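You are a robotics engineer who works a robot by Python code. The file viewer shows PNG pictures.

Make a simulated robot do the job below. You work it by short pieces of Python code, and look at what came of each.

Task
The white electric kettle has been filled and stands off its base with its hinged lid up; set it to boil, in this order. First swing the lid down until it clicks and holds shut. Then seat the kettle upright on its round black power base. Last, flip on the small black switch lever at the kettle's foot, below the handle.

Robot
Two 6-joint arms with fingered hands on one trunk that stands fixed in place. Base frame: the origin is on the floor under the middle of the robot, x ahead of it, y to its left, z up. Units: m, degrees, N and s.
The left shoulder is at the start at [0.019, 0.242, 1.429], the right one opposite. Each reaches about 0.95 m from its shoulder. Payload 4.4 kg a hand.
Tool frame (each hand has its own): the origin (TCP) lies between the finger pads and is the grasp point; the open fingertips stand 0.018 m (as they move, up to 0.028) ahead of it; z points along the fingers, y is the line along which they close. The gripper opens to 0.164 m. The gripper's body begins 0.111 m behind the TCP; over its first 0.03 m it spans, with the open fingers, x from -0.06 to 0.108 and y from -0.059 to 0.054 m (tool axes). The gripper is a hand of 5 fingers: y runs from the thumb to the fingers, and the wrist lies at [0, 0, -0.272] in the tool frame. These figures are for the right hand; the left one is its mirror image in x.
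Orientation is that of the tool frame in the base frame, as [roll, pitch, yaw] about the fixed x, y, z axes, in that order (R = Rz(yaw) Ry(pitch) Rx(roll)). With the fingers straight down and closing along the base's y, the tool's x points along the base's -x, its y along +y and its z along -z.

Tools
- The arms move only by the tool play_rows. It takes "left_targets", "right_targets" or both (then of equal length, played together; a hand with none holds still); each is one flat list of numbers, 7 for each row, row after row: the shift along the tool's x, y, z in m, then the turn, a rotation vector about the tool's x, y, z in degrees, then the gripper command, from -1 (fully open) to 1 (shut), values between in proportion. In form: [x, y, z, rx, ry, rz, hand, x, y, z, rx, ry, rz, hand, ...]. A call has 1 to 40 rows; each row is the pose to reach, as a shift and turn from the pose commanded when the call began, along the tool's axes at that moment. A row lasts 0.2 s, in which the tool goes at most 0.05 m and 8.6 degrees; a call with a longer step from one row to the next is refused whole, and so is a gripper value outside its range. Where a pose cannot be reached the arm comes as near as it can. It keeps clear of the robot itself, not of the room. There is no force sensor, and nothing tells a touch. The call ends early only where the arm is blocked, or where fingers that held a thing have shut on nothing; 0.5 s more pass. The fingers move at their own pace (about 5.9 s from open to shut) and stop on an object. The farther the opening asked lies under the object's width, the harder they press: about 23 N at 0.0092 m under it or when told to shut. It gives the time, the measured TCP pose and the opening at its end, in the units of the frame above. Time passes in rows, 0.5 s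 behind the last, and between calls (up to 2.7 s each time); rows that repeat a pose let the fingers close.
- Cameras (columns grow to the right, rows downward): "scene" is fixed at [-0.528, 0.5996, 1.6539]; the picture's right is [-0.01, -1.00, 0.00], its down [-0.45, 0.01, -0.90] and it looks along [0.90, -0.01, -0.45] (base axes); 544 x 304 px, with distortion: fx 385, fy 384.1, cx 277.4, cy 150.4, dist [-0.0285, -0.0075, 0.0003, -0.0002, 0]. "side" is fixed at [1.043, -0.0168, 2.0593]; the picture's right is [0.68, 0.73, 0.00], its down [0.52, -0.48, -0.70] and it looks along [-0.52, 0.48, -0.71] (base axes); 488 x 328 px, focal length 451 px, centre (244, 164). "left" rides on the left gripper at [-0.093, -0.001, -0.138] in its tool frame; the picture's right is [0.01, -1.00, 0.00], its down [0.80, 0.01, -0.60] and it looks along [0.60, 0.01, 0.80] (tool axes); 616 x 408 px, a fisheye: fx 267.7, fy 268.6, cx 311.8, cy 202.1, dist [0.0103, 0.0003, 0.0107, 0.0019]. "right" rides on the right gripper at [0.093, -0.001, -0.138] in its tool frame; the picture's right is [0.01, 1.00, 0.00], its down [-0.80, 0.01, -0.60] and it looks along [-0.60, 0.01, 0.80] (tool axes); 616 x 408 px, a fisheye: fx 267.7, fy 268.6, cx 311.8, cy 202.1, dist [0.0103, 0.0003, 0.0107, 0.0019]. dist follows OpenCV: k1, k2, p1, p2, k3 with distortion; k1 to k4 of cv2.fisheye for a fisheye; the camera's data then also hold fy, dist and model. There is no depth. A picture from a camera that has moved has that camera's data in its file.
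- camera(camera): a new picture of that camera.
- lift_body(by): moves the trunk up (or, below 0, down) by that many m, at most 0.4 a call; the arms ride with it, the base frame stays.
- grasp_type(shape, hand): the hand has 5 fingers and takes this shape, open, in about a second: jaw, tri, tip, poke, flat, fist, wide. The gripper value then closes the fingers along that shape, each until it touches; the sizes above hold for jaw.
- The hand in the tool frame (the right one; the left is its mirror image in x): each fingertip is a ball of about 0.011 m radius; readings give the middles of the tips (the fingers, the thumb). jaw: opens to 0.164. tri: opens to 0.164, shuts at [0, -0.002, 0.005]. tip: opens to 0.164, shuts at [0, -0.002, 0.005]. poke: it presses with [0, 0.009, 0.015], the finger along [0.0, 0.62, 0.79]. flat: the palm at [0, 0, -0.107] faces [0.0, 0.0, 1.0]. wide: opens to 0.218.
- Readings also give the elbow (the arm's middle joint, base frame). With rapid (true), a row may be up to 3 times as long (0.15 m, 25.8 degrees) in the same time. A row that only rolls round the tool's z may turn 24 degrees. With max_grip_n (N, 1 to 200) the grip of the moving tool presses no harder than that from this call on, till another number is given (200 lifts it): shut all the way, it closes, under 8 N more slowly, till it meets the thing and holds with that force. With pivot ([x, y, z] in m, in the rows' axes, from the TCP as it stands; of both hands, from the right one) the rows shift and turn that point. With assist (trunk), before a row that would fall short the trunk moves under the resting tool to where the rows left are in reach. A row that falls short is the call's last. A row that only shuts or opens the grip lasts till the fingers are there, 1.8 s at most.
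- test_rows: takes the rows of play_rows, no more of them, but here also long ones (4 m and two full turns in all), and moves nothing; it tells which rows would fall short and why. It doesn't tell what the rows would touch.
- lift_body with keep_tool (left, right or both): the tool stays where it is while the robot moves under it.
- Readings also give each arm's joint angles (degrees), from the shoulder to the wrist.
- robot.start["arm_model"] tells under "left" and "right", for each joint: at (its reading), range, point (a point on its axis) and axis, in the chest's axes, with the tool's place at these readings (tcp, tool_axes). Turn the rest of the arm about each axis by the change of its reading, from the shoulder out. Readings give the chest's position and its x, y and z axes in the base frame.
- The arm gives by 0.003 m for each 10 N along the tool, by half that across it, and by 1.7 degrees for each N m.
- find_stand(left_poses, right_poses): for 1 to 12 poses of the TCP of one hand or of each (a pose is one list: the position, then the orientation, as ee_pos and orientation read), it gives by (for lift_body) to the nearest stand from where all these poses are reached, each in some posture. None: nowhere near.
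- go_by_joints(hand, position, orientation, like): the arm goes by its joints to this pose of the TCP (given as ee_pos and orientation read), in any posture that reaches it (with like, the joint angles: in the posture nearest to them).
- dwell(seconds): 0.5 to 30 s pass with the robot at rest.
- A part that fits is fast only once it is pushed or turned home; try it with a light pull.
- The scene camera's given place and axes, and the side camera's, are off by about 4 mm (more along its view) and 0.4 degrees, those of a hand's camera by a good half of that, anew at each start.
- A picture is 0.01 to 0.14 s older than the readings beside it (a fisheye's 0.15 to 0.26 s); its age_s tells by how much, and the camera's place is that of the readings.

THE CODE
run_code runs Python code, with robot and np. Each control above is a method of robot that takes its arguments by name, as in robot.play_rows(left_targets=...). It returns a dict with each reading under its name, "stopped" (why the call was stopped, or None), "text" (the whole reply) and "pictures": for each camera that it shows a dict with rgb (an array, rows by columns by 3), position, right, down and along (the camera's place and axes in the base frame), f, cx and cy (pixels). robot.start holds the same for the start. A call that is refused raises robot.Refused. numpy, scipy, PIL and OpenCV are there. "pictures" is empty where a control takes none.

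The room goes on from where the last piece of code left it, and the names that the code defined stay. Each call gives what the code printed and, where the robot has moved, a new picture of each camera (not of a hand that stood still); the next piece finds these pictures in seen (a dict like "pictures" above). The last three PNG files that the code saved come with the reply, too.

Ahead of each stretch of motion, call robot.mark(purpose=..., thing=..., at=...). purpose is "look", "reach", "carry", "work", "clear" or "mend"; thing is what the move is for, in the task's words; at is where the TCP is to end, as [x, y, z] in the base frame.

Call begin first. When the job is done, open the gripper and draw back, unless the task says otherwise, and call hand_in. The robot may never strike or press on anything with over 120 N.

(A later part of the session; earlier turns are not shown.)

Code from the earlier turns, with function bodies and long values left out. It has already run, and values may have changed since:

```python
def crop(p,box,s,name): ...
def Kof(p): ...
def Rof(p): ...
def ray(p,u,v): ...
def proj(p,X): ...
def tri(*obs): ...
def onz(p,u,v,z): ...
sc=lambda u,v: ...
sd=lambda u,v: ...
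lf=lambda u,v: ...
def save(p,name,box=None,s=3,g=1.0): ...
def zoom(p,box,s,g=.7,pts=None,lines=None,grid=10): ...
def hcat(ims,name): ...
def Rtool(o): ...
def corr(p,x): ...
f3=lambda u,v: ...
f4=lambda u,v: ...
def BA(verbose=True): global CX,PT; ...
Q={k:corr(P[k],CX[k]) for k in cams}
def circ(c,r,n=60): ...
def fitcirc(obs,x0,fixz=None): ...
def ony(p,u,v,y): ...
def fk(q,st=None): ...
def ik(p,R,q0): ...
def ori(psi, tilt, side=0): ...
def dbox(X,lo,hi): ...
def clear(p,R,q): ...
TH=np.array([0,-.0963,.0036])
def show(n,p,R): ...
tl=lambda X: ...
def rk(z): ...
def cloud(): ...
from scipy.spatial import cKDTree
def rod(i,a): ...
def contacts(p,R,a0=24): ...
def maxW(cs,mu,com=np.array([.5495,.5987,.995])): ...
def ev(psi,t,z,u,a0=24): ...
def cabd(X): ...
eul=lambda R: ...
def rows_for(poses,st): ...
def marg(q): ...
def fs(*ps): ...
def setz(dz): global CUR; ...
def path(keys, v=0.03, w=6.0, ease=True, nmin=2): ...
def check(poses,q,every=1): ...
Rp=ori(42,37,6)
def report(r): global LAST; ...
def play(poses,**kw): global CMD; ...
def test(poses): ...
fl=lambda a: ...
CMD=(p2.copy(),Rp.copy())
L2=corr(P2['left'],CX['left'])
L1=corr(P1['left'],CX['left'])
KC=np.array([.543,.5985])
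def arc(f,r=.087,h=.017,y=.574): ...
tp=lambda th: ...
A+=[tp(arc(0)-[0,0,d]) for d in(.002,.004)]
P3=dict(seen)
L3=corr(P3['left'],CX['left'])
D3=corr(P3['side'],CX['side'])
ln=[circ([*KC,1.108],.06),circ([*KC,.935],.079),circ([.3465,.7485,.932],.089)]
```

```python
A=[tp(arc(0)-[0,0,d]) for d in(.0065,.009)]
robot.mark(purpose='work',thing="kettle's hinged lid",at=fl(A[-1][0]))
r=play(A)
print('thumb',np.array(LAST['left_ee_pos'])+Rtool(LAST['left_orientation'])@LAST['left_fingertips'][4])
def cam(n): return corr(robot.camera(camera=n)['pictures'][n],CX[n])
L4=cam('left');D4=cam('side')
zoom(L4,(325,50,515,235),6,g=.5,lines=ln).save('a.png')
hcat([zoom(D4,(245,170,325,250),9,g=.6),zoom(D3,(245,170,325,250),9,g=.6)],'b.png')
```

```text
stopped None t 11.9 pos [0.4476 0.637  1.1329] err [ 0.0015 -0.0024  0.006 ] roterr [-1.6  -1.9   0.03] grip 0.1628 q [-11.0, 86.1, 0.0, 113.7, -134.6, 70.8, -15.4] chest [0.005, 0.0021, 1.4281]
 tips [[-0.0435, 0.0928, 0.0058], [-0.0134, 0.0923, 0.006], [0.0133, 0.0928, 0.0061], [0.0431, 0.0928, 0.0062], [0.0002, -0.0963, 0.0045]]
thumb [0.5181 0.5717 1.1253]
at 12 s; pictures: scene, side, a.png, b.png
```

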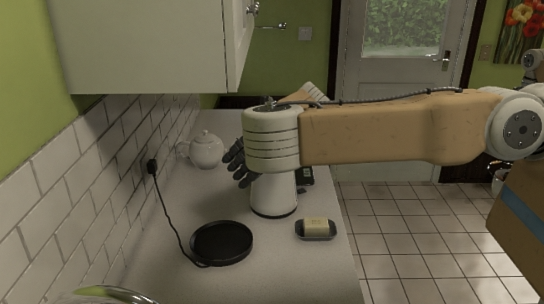

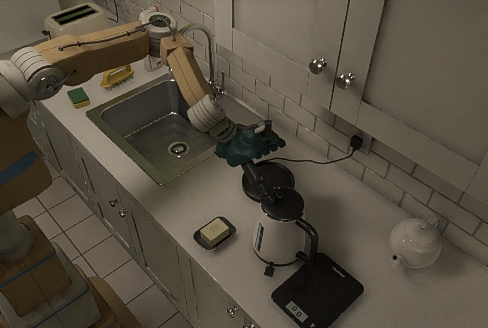

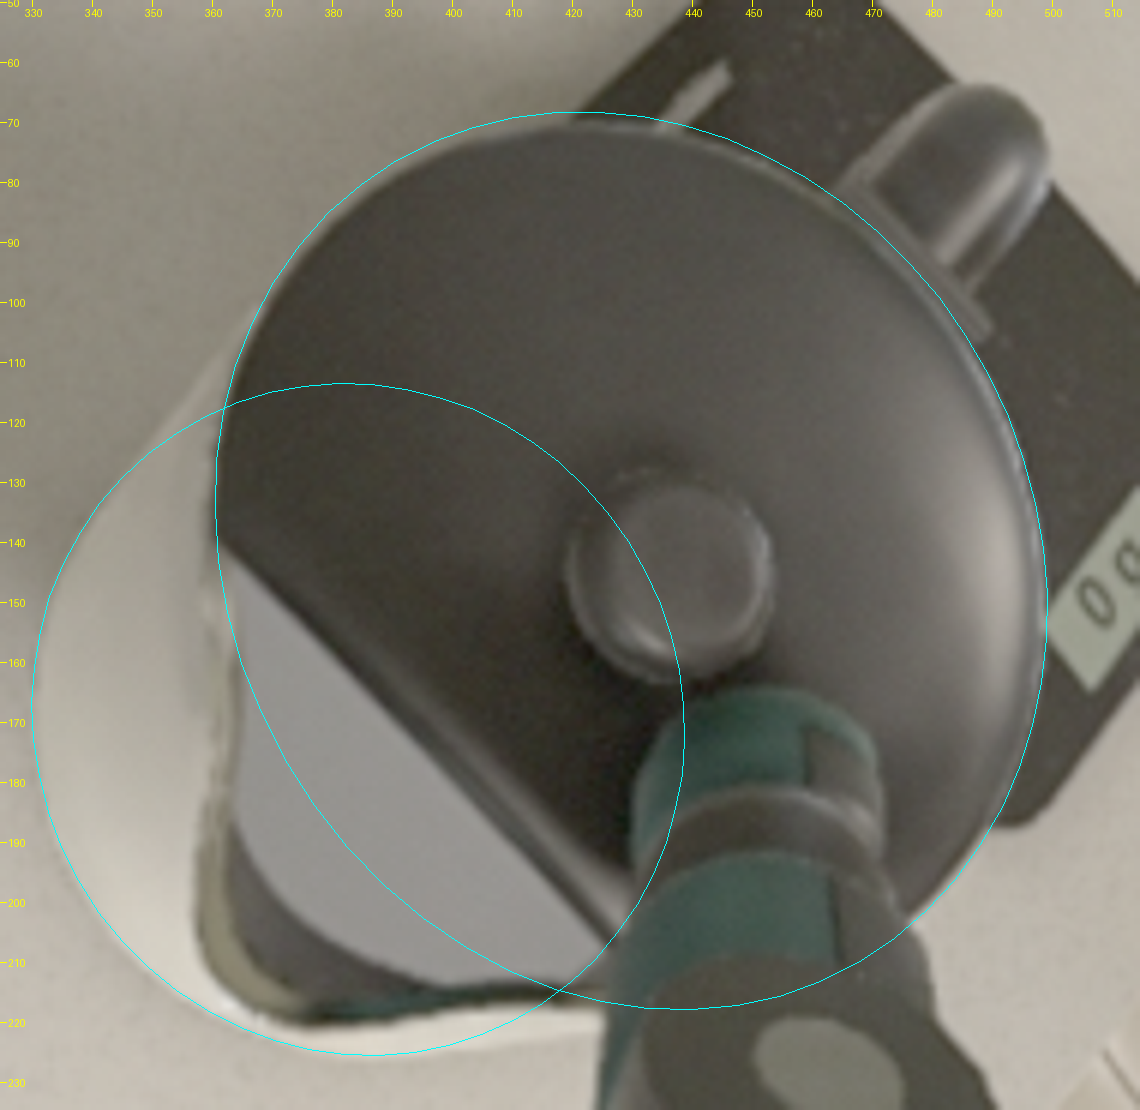

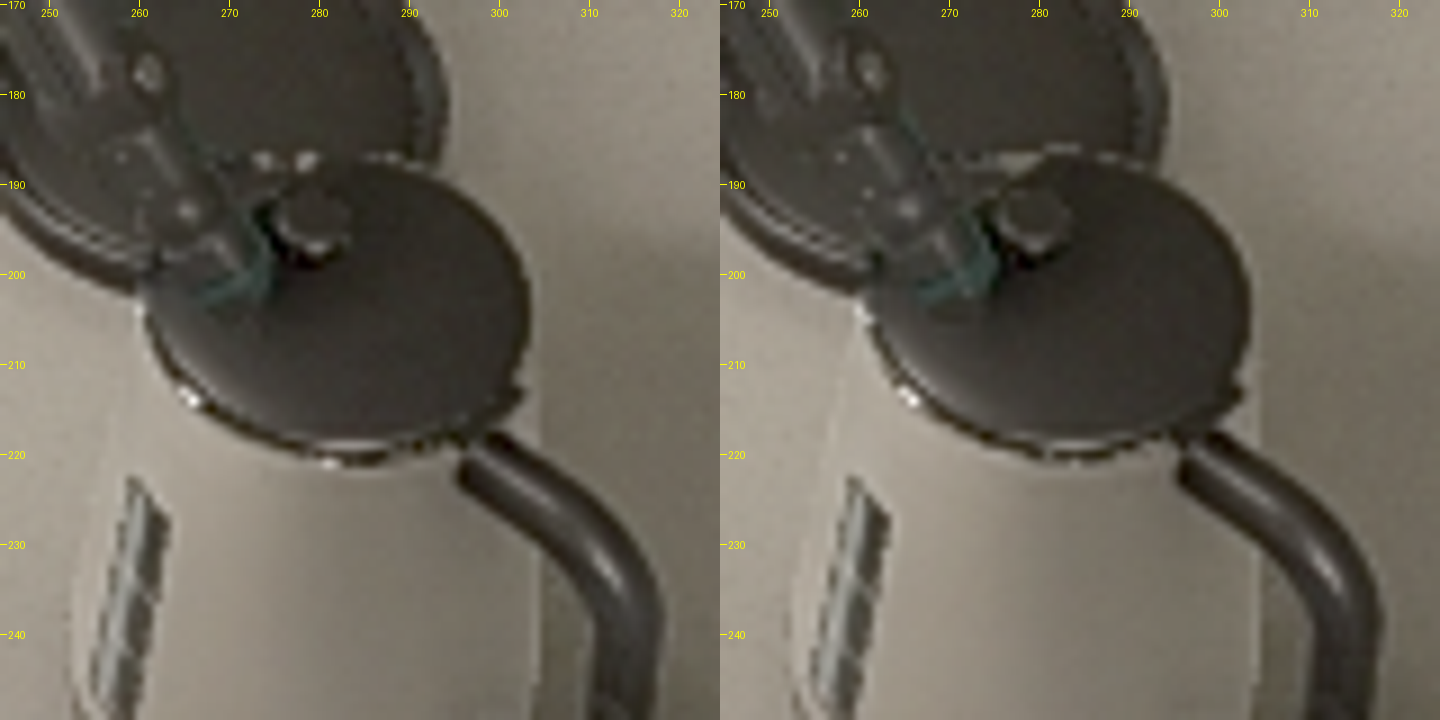

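```python
th=np.array([.518,.565,1.15]);Rq=ori(38,38,5)
A=[tp([.516,.574,1.128]),(np.array([.517,.571,1.141])-ori(40,37.5,5.5)@TH,ori(40,37.5,5.5),-1),(th-Rq@TH,Rq,-1)]
robot.mark(purpose='clear',thing="kettle's hinged lid",at=fl(A[-1][0]))
r=play(A)
L5=cam('left');D5=cam('side')
zoom(L5,(325,50,515,235),6,g=.5,lines=ln).save('a.png')
hcat([zoom(D5,(245,170,325,250),9,g=.6),zoom(D4,(245,170,325,250),9,g=.6)],'b.png')
```

```text
stopped None t 13.1 pos [0.4557 0.6353 1.159 ] err [ 0.0024 -0.0005 -0.0004] roterr [-0.31  0.14  0.08] grip 0.1615 q [-15.4, 97.8, 0.0, 114.9, -128.9, 62.8, -13.2] chest [0.0097, 0.0052, 1.4279]
 tips [[-0.0435, 0.0928, 0.0058], [-0.0134, 0.0923, 0.006], [0.0133, 0.0928, 0.0061], [0.0431, 0.0928, 0.0062], [-0.0009, -0.0958, 0.0027]]
at 13 s; pictures: scene, left, side, a.png, b.png
```

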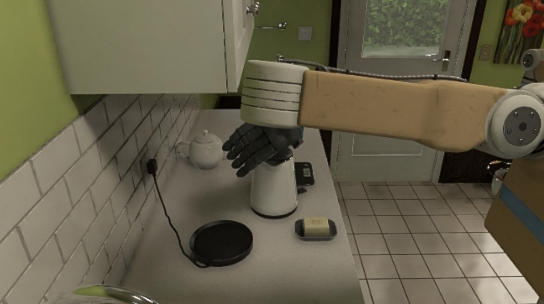

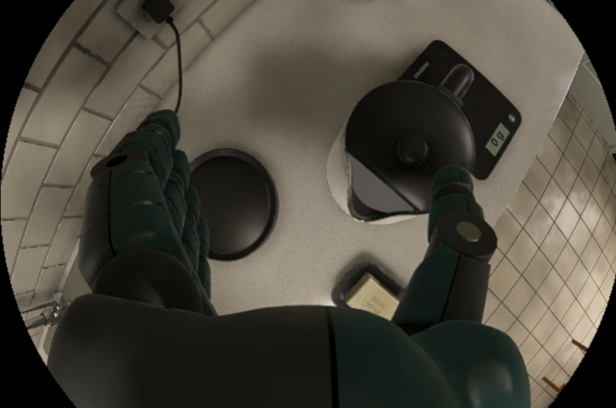

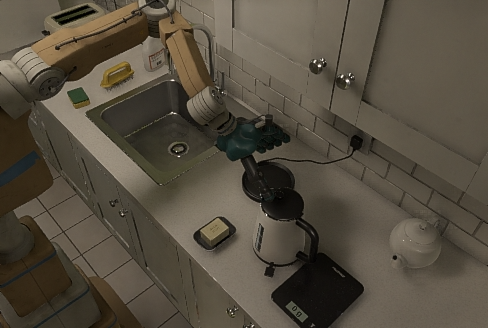

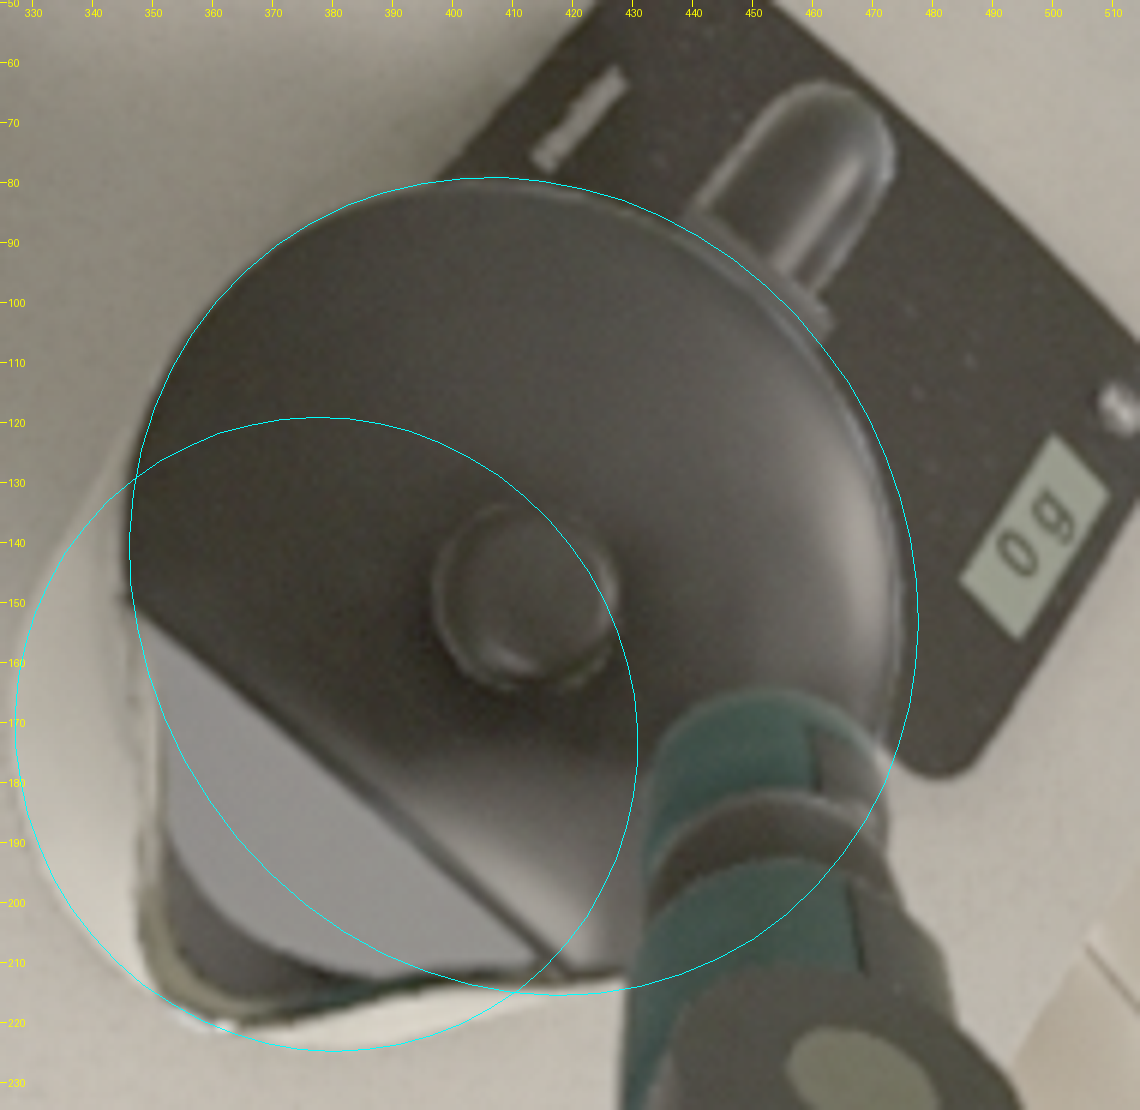

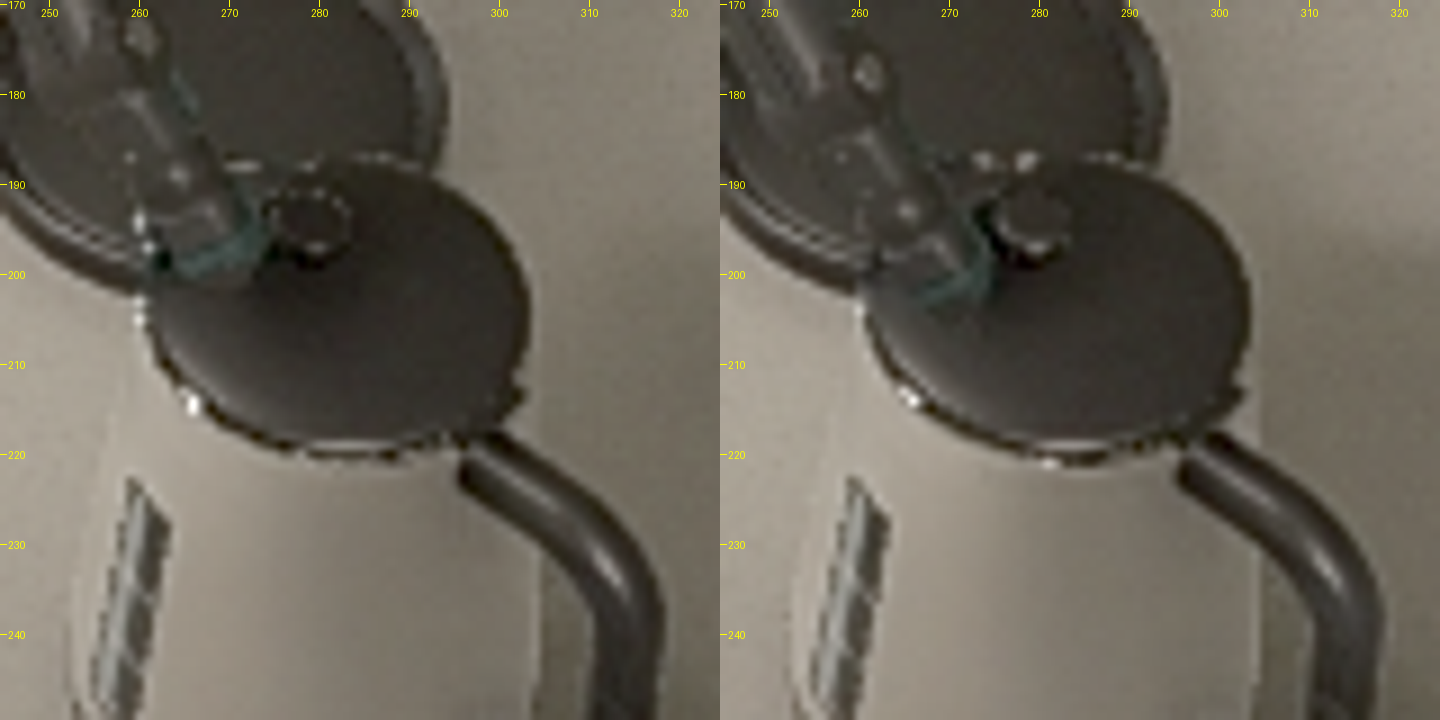

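```python
print('cornerL',tri((L5,345.3,150),(L4,360.3,139),(L3,361.7,140),(D5,280.5,187.5)),'knob',tri((L5,412.3,148.7),(L4,436.5,145.5),(D5,279.3,194)))
print('hinge ends',tri((L5,462.5,104),(L3,491.5,104),(D5,294.5,218)),tri((L5,441,84.5),(L3,467,80),(D5,302.3,212.3)))
KC=np.array([.5425,.5988]);CL=cloud()
CL=np.vstack([CL]+[circ([*KC,z],.014,20) for z in(1.125,1.132,1.138)]);KT=cKDTree(CL);KT2=KT
def handpts():
    L=[];r=[]
    for x in(-.043,-.014,.014,.043):
        L+=[np.linspace([x,.093,.007],[x,.076,-.0575],8),np.linspace([x,.076,-.0575],[x,.05,-.11],6)];r+=[.011]*8+[.013]*6
    L+=[np.linspace([0,-.096,.003],[0,-.069,-.057],8),np.linspace([0,-.069,-.057],[0,-.04,-.12],6)];r+=list(np.linspace(.012,.016,8))+[.017]*6
    L+=[np.array([[x,y,-.107] for x in np.linspace(-.06,.06,7) for y in np.linspace(-.055,.055,7)])];r+=[0]*49
    return np.vstack(L),np.array(r)
HP,HR=handpts()
def hclear(p,R):
    d=KT.query(HP@R.T+p)[0]-HR;return d[:56].min().round(3),d[56:70].min().round(3),d[70:].min().round(3)
Rg=ori(22,43);u=np.array([np.cos(np.radians(22)),np.sin(np.radians(22)),0])
pg=np.array([*KC,1.071])-.002*u
A=path([(*CMD,-1),(pg-.085*Rg[:,2]+[0,.012,.012],ori(27,41,1),-1),(pg-.04*Rg[:,2],Rg,-1),(pg,Rg,-1)],v=.02)
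qg=check(A,LAST['left_joint angles'])
for p,R,g in A: print(hclear(p,R))
test(A)
for a in [(22,43,1.071,-.002),(22,43,1.066,-.002),(22,43,1.071,.004)]: ev(*a)
```

```text
cornerL (array([0.4993, 0.6402, 1.1032]), [0.0007, 0.0009, 0.0012, 0.0016]) knob (array([0.5282, 0.5999, 1.1309]), [0.0009, 0.0013, 0.0005])
hinge ends (array([0.603 , 0.5861, 1.1101]), [0.0017, 0.001, 0.0025]) (array([0.6033, 0.6141, 1.1097]), [0.0009, 0.001, 0.0008])
1 [0.459 0.624 1.159] [ -20.  103.    0.  116. -129.   56.  -10.] 0.0 tips 0.219 [0.088, 0.078, 0.105, 0.045] kettle 0.028
2 [0.466 0.61  1.157] [ -20.  102.    0.  117. -130.   54.  -12.] 0.0 tips 0.222 [0.095, 0.087, 0.113, 0.047] kettle 0.029
3 [0.475 0.596 1.153] [ -18.   98.    0.  117. -132.   54.  -16.] 0.0 tips 0.227 [0.104, 0.099, 0.12, 0.047] kettle 0.034
4 [0.485 0.589 1.146] [ -16.   93.    0.  117. -134.   54.  -21.] 0.0 tips 0.234 [0.112, 0.108, 0.122, 0.046] kettle 0.037
5 [0.496 0.588 1.135] [ -14.   87.    0.  115. -135.   53.  -28.] 0.0 tips 0.246 [0.122, 0.117, 0.121, 0.049] kettle 0.033
6 [0.506 0.588 1.116] [ -12.   80.    0.  112. -137.   54.  -35.] 0.0 tips 0.264 [0.139, 0.132, 0.127, 0.065] kettle 0.028
7 [0.516 0.588 1.099] [  -9.   74.    0.  110. -139.   55.  -41.] 0.0 tips 0.281 [0.154, 0.146, 0.135, 0.086] kettle 0.022
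8 [0.526 0.59  1.087] [  -7.   69.    0.  107. -141.   56.  -45.] 0.0 tips 0.293 [0.165, 0.155, 0.141, 0.102] kettle 0.018
9 [0.534 0.595 1.078] [  -5.   66.    0.  105. -141.   57.  -48.] 0.0 tips 0.302 [0.173, 0.162, 0.144, 0.114] kettle 0.017
10 [0.541 0.598 1.071] [  -4.   64.    0.  103. -142.   57.  -50.] 0.0 tips 0.309 [0.179, 0.167, 0.146, 0.122] kettle 0.016
(np.float64(0.105), np.float64(0.027), np.float64(0.136))
(np.float64(0.089), np.float64(0.028), np.float64(0.137))
(np.float64(0.072), np.float64(0.033), np.float64(0.134))
(np.float64(0.057), np.float64(0.036), np.float64(0.125))
(np.float64(0.046), np.float64(0.032), np.float64(0.109))
(np.float64(0.031), np.float64(0.027), np.float64(0.088))
(np.float64(0.022), np.float64(0.023), np.float64(0.07))
(np.float64(0.017), np.float64(0.017), np.float64(0.055))
(np.float64(0.014), np.float64(0.011), np.float64(0.042))
(np.float64(0.012), np.float64(0.004), np.float64(0.032))
every row is in reach
left fingertips at the last pose, as now bent (base frame): [[0.539, 0.698, 1.096], [0.519, 0.69, 1.076], [0.5, 0.682, 1.057], [0.48, 0.674, 1.037], [0.579, 0.51, 1.069]]
(22, 43, 1.071, -0.002) [16.0, 32.2] palm 0.03 [(12, np.float64(0.062), 1.112, 100), (20, np.float64(0.05), 1.106, 126), (16, np.float64(0.075), 1.068, 128), (14, np.float64(0.1), 1.03, 130), (14, np.float64(0.068), 1.086, -82)]
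(22, 43, 1.066, -0.002) [19.7, 37.1] palm 0.027 [(15, np.float64(0.058), 1.112, 104), (21, np.float64(0.042), 1.106, 130), (16, np.float64(0.075), 1.064, 128), (14, np.float64(0.1), 1.026, 130), (14, np.float64(0.068), 1.082, -82)]
(22, 43, 1.071, 0.004) [13.4, 34.8] palm 0.026 [(10, np.float64(0.062), 1.112, 96), (21, np.float64(0.048), 1.106, 122), (17, np.float64(0.062), 1.078, 130), (14, np.float64(0.1), 1.032, 126), (15, np.float64(0.055), 1.096, -84)]
at 13 s; pictures: scene, side
```

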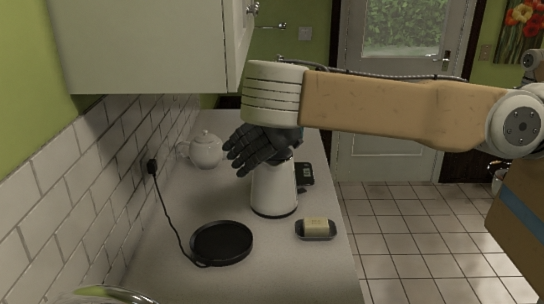

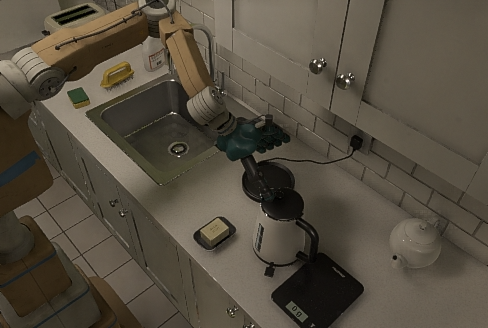

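```python
Rg=ori(22,44.5);pg=np.array([*KC,1.061])-.003*u-.001*Rg[:,1]
A=path([(*CMD,-1),([.494,.598,1.143],ori(29,41,1),-1),(pg-.04*Rg[:,2],Rg,-1),(pg,Rg,-1)],v=.02)
qg=check(A,LAST['left_joint angles'])
hc=np.array([hclear(p,R) for p,R,g in A]);print(hc.T)
t=robot.test_rows(left_targets=rows_for(A,CMD))['text'];print(t)
assert hc.min()>.002 and t.startswith('every')
robot.mark(purpose='reach',thing="white electric kettle",at=fl(pg))
r=play(A)
L6=cam('left');D6=cam('side');C6=cam('scene')
hcat([zoom(C6,(220,100,320,225),7,g=.6),zoom(D6,(225,150,325,285),7,g=.6)],'b.png')
zoom(L6,(120,60,500,340),3,g=.6,lines=ln,grid=20).save('a.png')
```

```text
1 [0.461 0.628 1.159] [ -17.   99.    0.  115. -129.   59.  -13.] 0.0 tips 0.219 [0.086, 0.076, 0.103, 0.042] kettle 0.025
2 [0.47  0.619 1.157] [ -15.   96.    0.  115. -130.   60.  -17.] 0.0 tips 0.222 [0.091, 0.082, 0.107, 0.042] kettle 0.027
3 [0.481 0.609 1.152] [ -13.   92.    0.  115. -132.   60.  -21.] 0.0 tips 0.227 [0.099, 0.091, 0.113, 0.042] kettle 0.026
4 [0.491 0.6   1.146] [ -12.   88.    0.  115. -134.   59.  -24.] 0.0 tips 0.234 [0.108, 0.101, 0.118, 0.046] kettle 0.026
5 [0.498 0.595 1.136] [ -12.   85.    0.  114. -136.   57.  -28.] 0.0 tips 0.244 [0.119, 0.112, 0.121, 0.052] kettle 0.026
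6 [0.504 0.59  1.119] [ -12.   80.    0.  113. -139.   55.  -32.] 0.0 tips 0.261 [0.137, 0.13, 0.129, 0.066] kettle 0.026
7 [0.51  0.587 1.1  ] [ -12.   75.    0.  112. -142.   53.  -37.] 0.0 tips 0.279 [0.156, 0.148, 0.14, 0.085] kettle 0.025
8 [0.517 0.586 1.085] [ -10.   70.    0.  110. -143.   54.  -41.] 0.0 tips 0.294 [0.17, 0.16, 0.149, 0.104] kettle 0.019
9 [0.525 0.589 1.075] [  -8.   67.    0.  107. -144.   55.  -45.] 0.0 tips 0.304 [0.18, 0.168, 0.155, 0.118] kettle 0.016
10 [0.534 0.593 1.067] [  -6.   64.    0.  105. -145.   55.  -47.] 0.0 tips 0.313 [0.186, 0.174, 0.158, 0.128] kettle 0.015
11 [0.54  0.597 1.061] [  -5.   62.    0.  103. -145.   55.  -49.] 0.0 tips 0.318 [0.191, 0.178, 0.159, 0.135] kettle 0.014
[[0.106 0.092 0.076 0.062 0.05  0.036 0.025 0.019 0.015 0.012 0.01 ]
 [0.024 0.026 0.025 0.026 0.026 0.025 0.025 0.022 0.017 0.01  0.005]
 [0.133 0.132 0.127 0.119 0.108 0.091 0.074 0.059 0.045 0.033 0.024]]
every row is in reach
left fingertips at the last pose, as now bent (base frame): [[0.538, 0.696, 1.087], [0.518, 0.688, 1.067], [0.5, 0.681, 1.047], [0.481, 0.673, 1.027], [0.578, 0.509, 1.059]]
stopped None t 15.8 pos [0.541  0.5956 1.0596] err [ 0.0009 -0.0011 -0.0014] roterr [-0.03 -0.12 -0.37] grip 0.1614 q [-4.5, 62.1, 0.0, 103.5, -145.5, 55.2, -49.3] chest [0.0099, 0.0047, 1.428]
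 tips [[-0.0435, 0.0928, 0.0058], [-0.0134, 0.0923, 0.006], [0.0133, 0.0928, 0.0061], [0.0431, 0.0928, 0.0062], [-0.0009, -0.0958, 0.0027]]
at 16 s; pictures: scene, left, side, b.png, a.png
```

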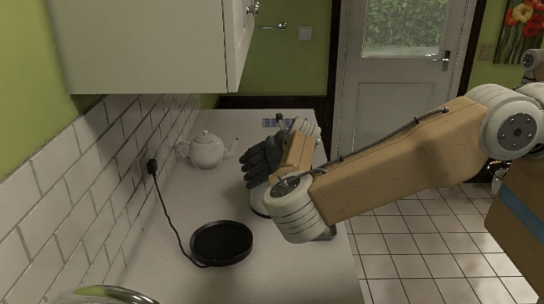

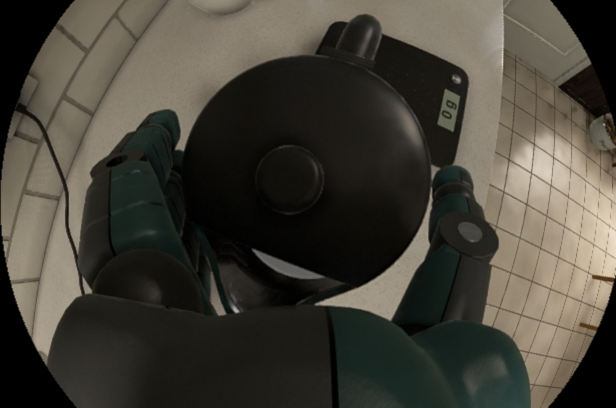

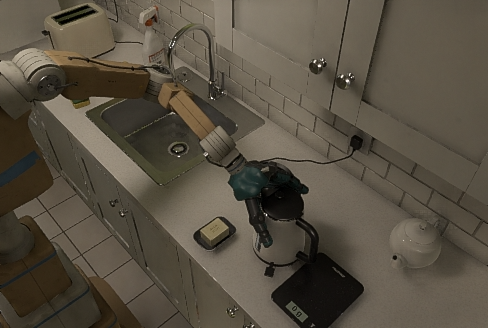

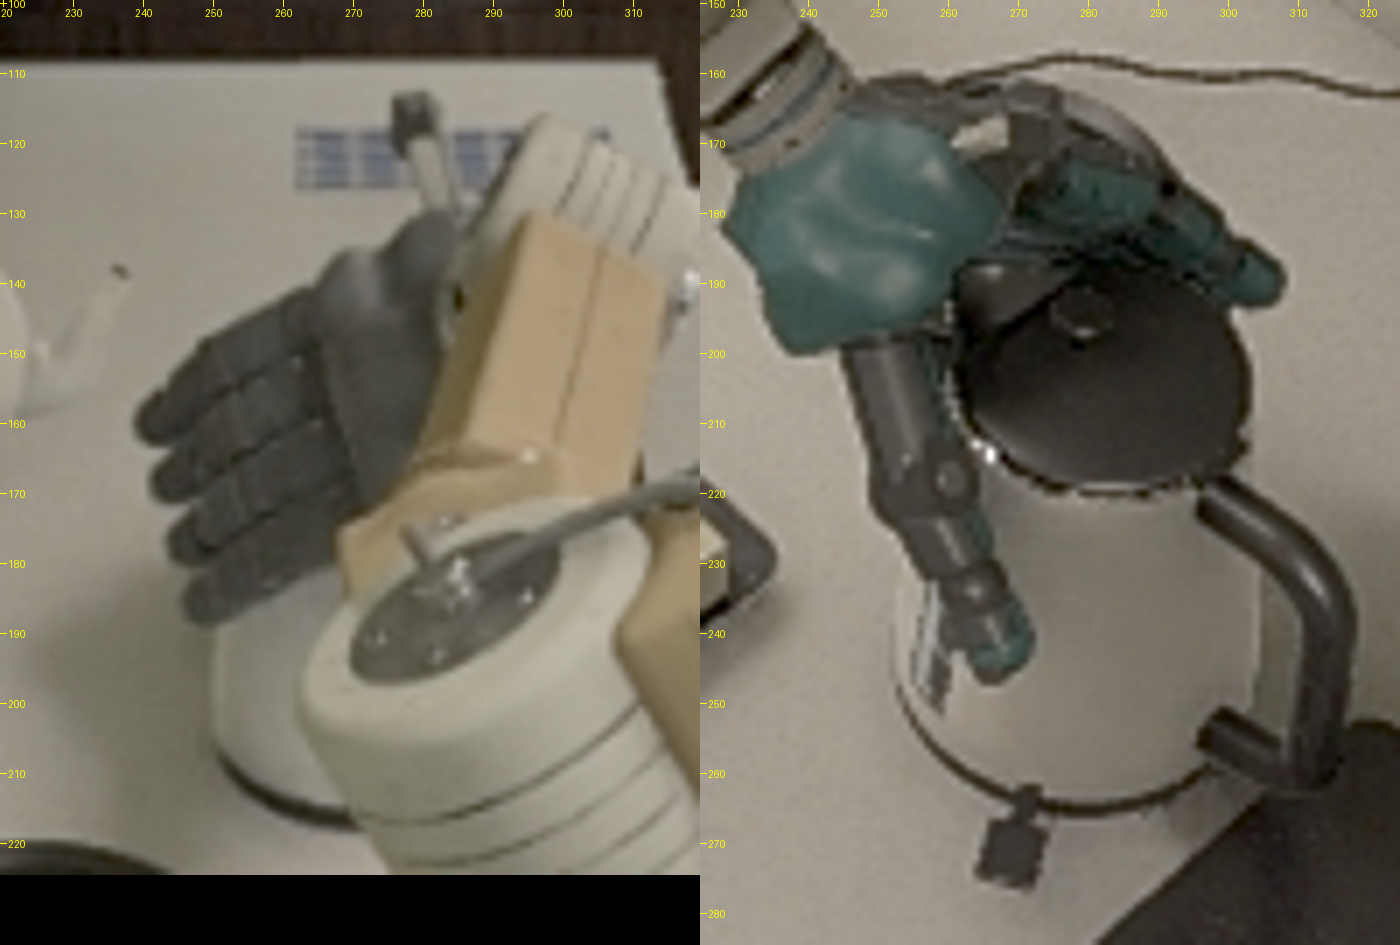

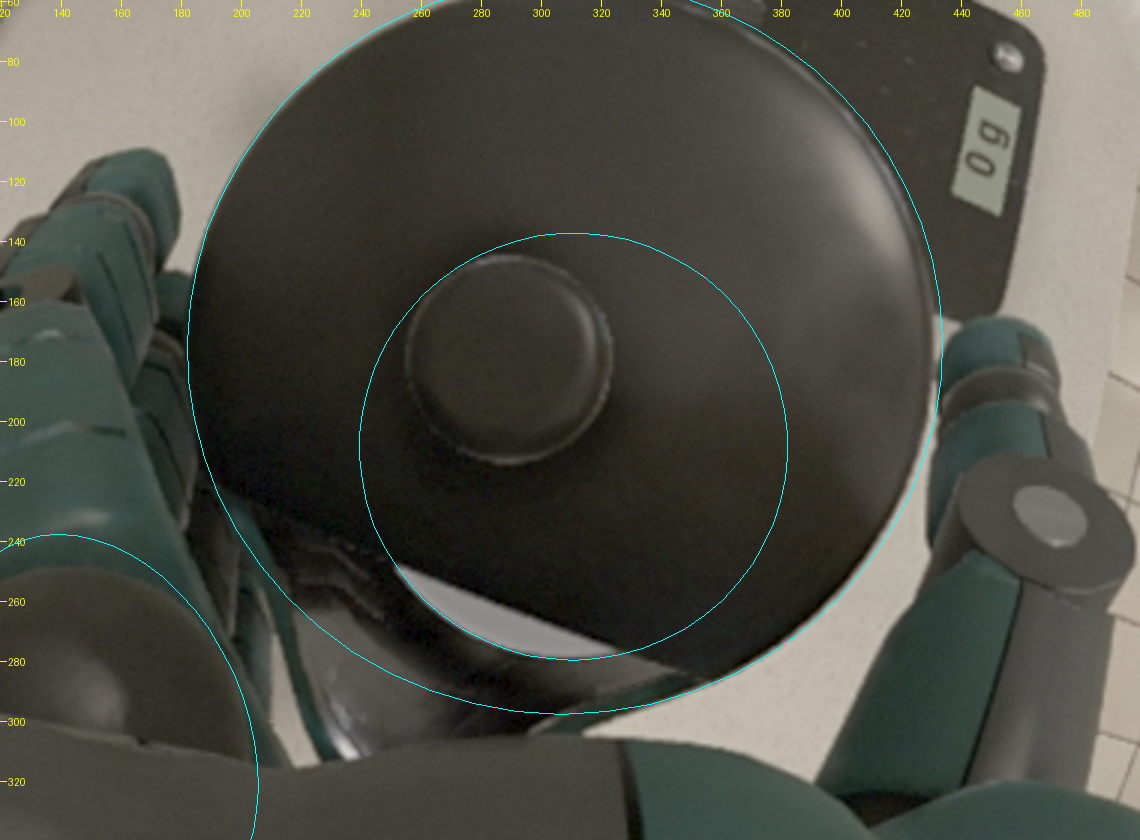

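```python
S6=LAST
robot.mark(purpose='reach',thing="white electric kettle",at=fl(pg))
r=play([(pg,Rg,1)]*2)
L7=cam('left');D7=cam('side');C7=cam('scene')
hcat([zoom(C7,(220,100,320,225),7,g=.6),zoom(D7,(225,150,325,285),7,g=.6)],'b.png')
zoom(L7,(120,40,500,340),3,g=.6,lines=ln,grid=20).save('a.png')
```

```text
stopped None t 19.4 pos [0.5404 0.5965 1.0589] err [ 0.0003 -0.0002 -0.0021] roterr [ 0.23  0.2  -0.12] grip 0.1198 q [-4.3, 61.7, 0.0, 103.5, -146.1, 55.8, -49.4] chest [0.0097, 0.0052, 1.4279]
 tips [[-0.0431, 0.0722, 0.006], [-0.0141, 0.0723, 0.006], [0.0146, 0.0717, 0.0059], [0.043, 0.0714, 0.0053], [0.0003, -0.0729, 0.0042]]
at 19 s; pictures: scene, left, side, b.png, a.png
```

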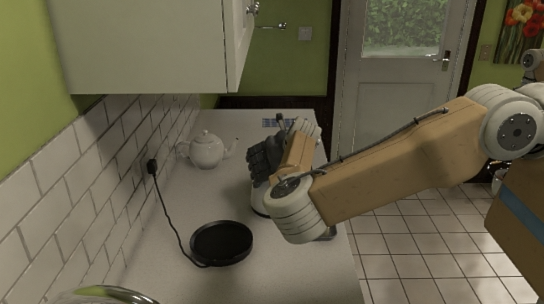

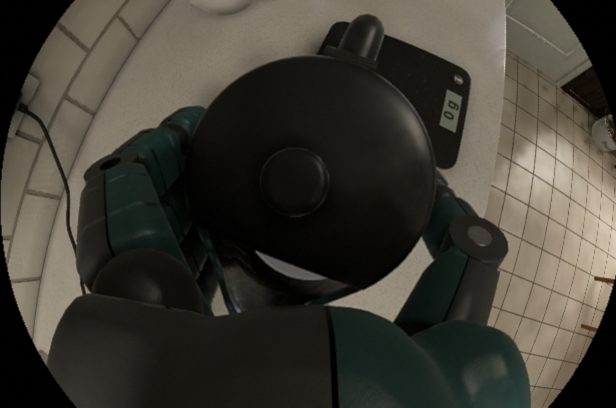

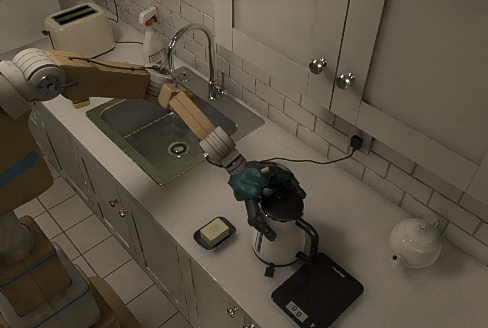

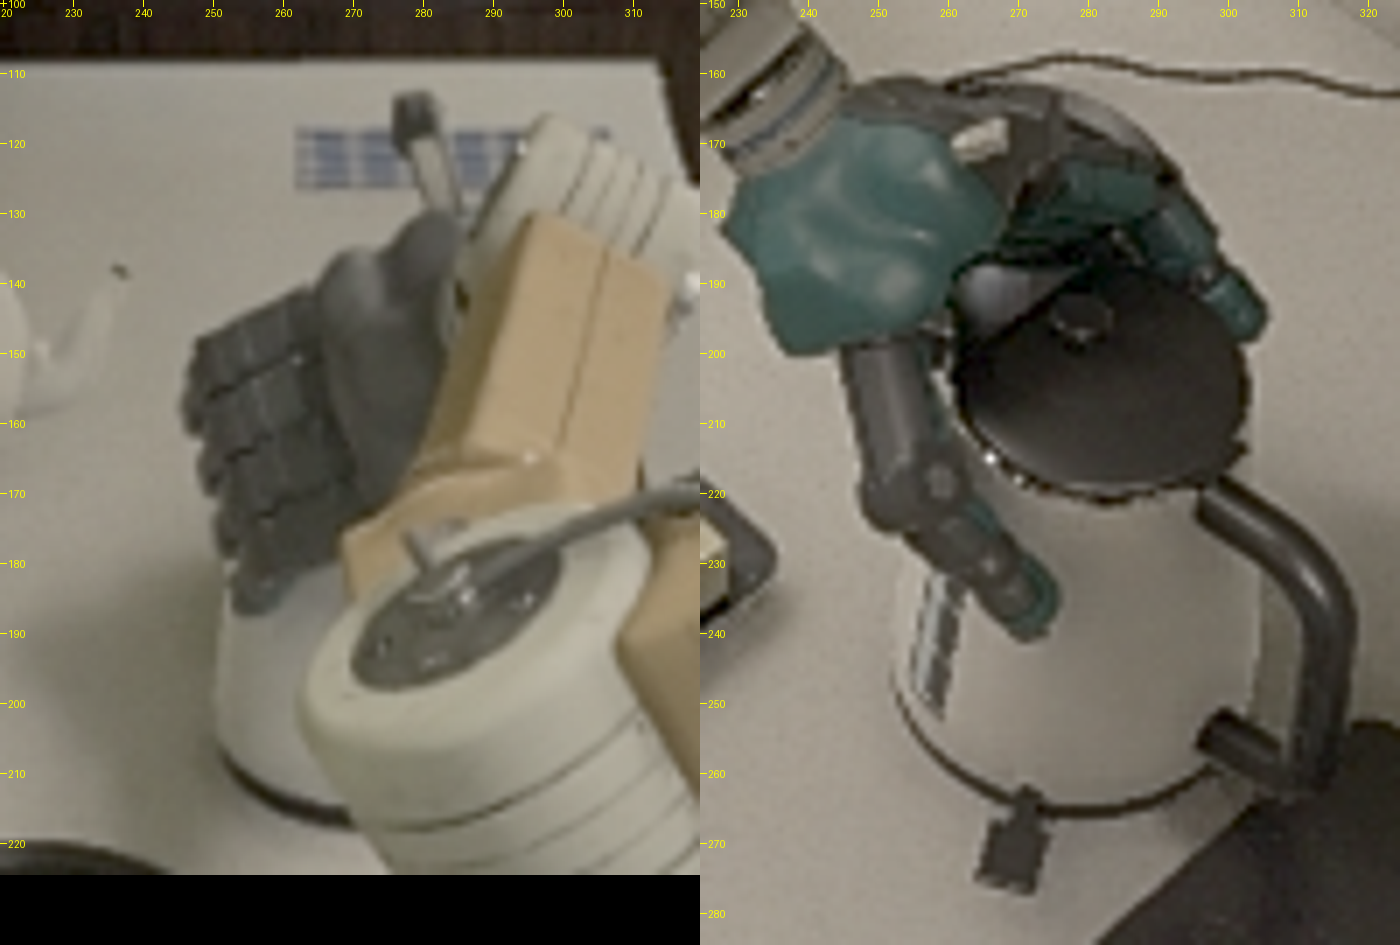

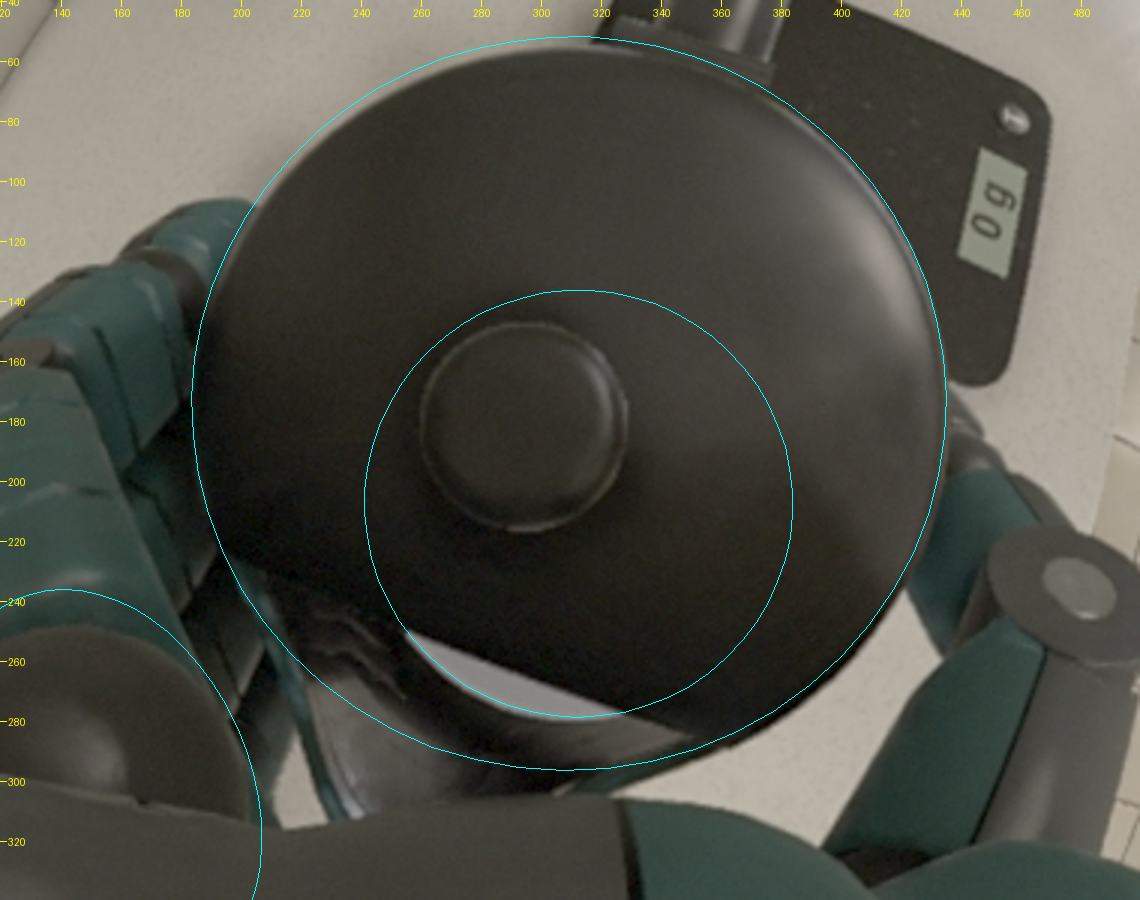

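```python
S7=LAST
robot.mark(purpose='carry',thing="white electric kettle",at=[.346,.746,1.076])
r=robot.lift_body(by=.02);CMD=(CMD[0]+[0,0,.02],CMD[1]);report(r)
L8=cam('left');D8=cam('side');C8=cam('scene')
hcat([zoom(C8,(220,100,320,225),7,g=.6),zoom(D8,(225,150,325,285),7,g=.6)],'b.png')
zoom(L8,(120,40,500,340),3,g=.6,grid=20).save('a.png')
```

```text
stopped None t 20.4 pos [0.5405 0.5963 1.0808] err [ 0.0004 -0.0004 -0.0002] roterr [0.02 0.33 0.04] grip 0.1196 q [-4.6, 62.5, 0.0, 104.0, -145.3, 55.8, -48.9] chest [0.0108, 0.0047, 1.4469]
 tips [[-0.0431, 0.0722, 0.006], [-0.0141, 0.071, 0.0065], [0.0146, 0.0717, 0.0059], [0.0432, 0.0711, 0.0057], [0.0003, -0.0729, 0.0042]]
at 20 s; pictures: scene, right, left, side, b.png, a.png
```

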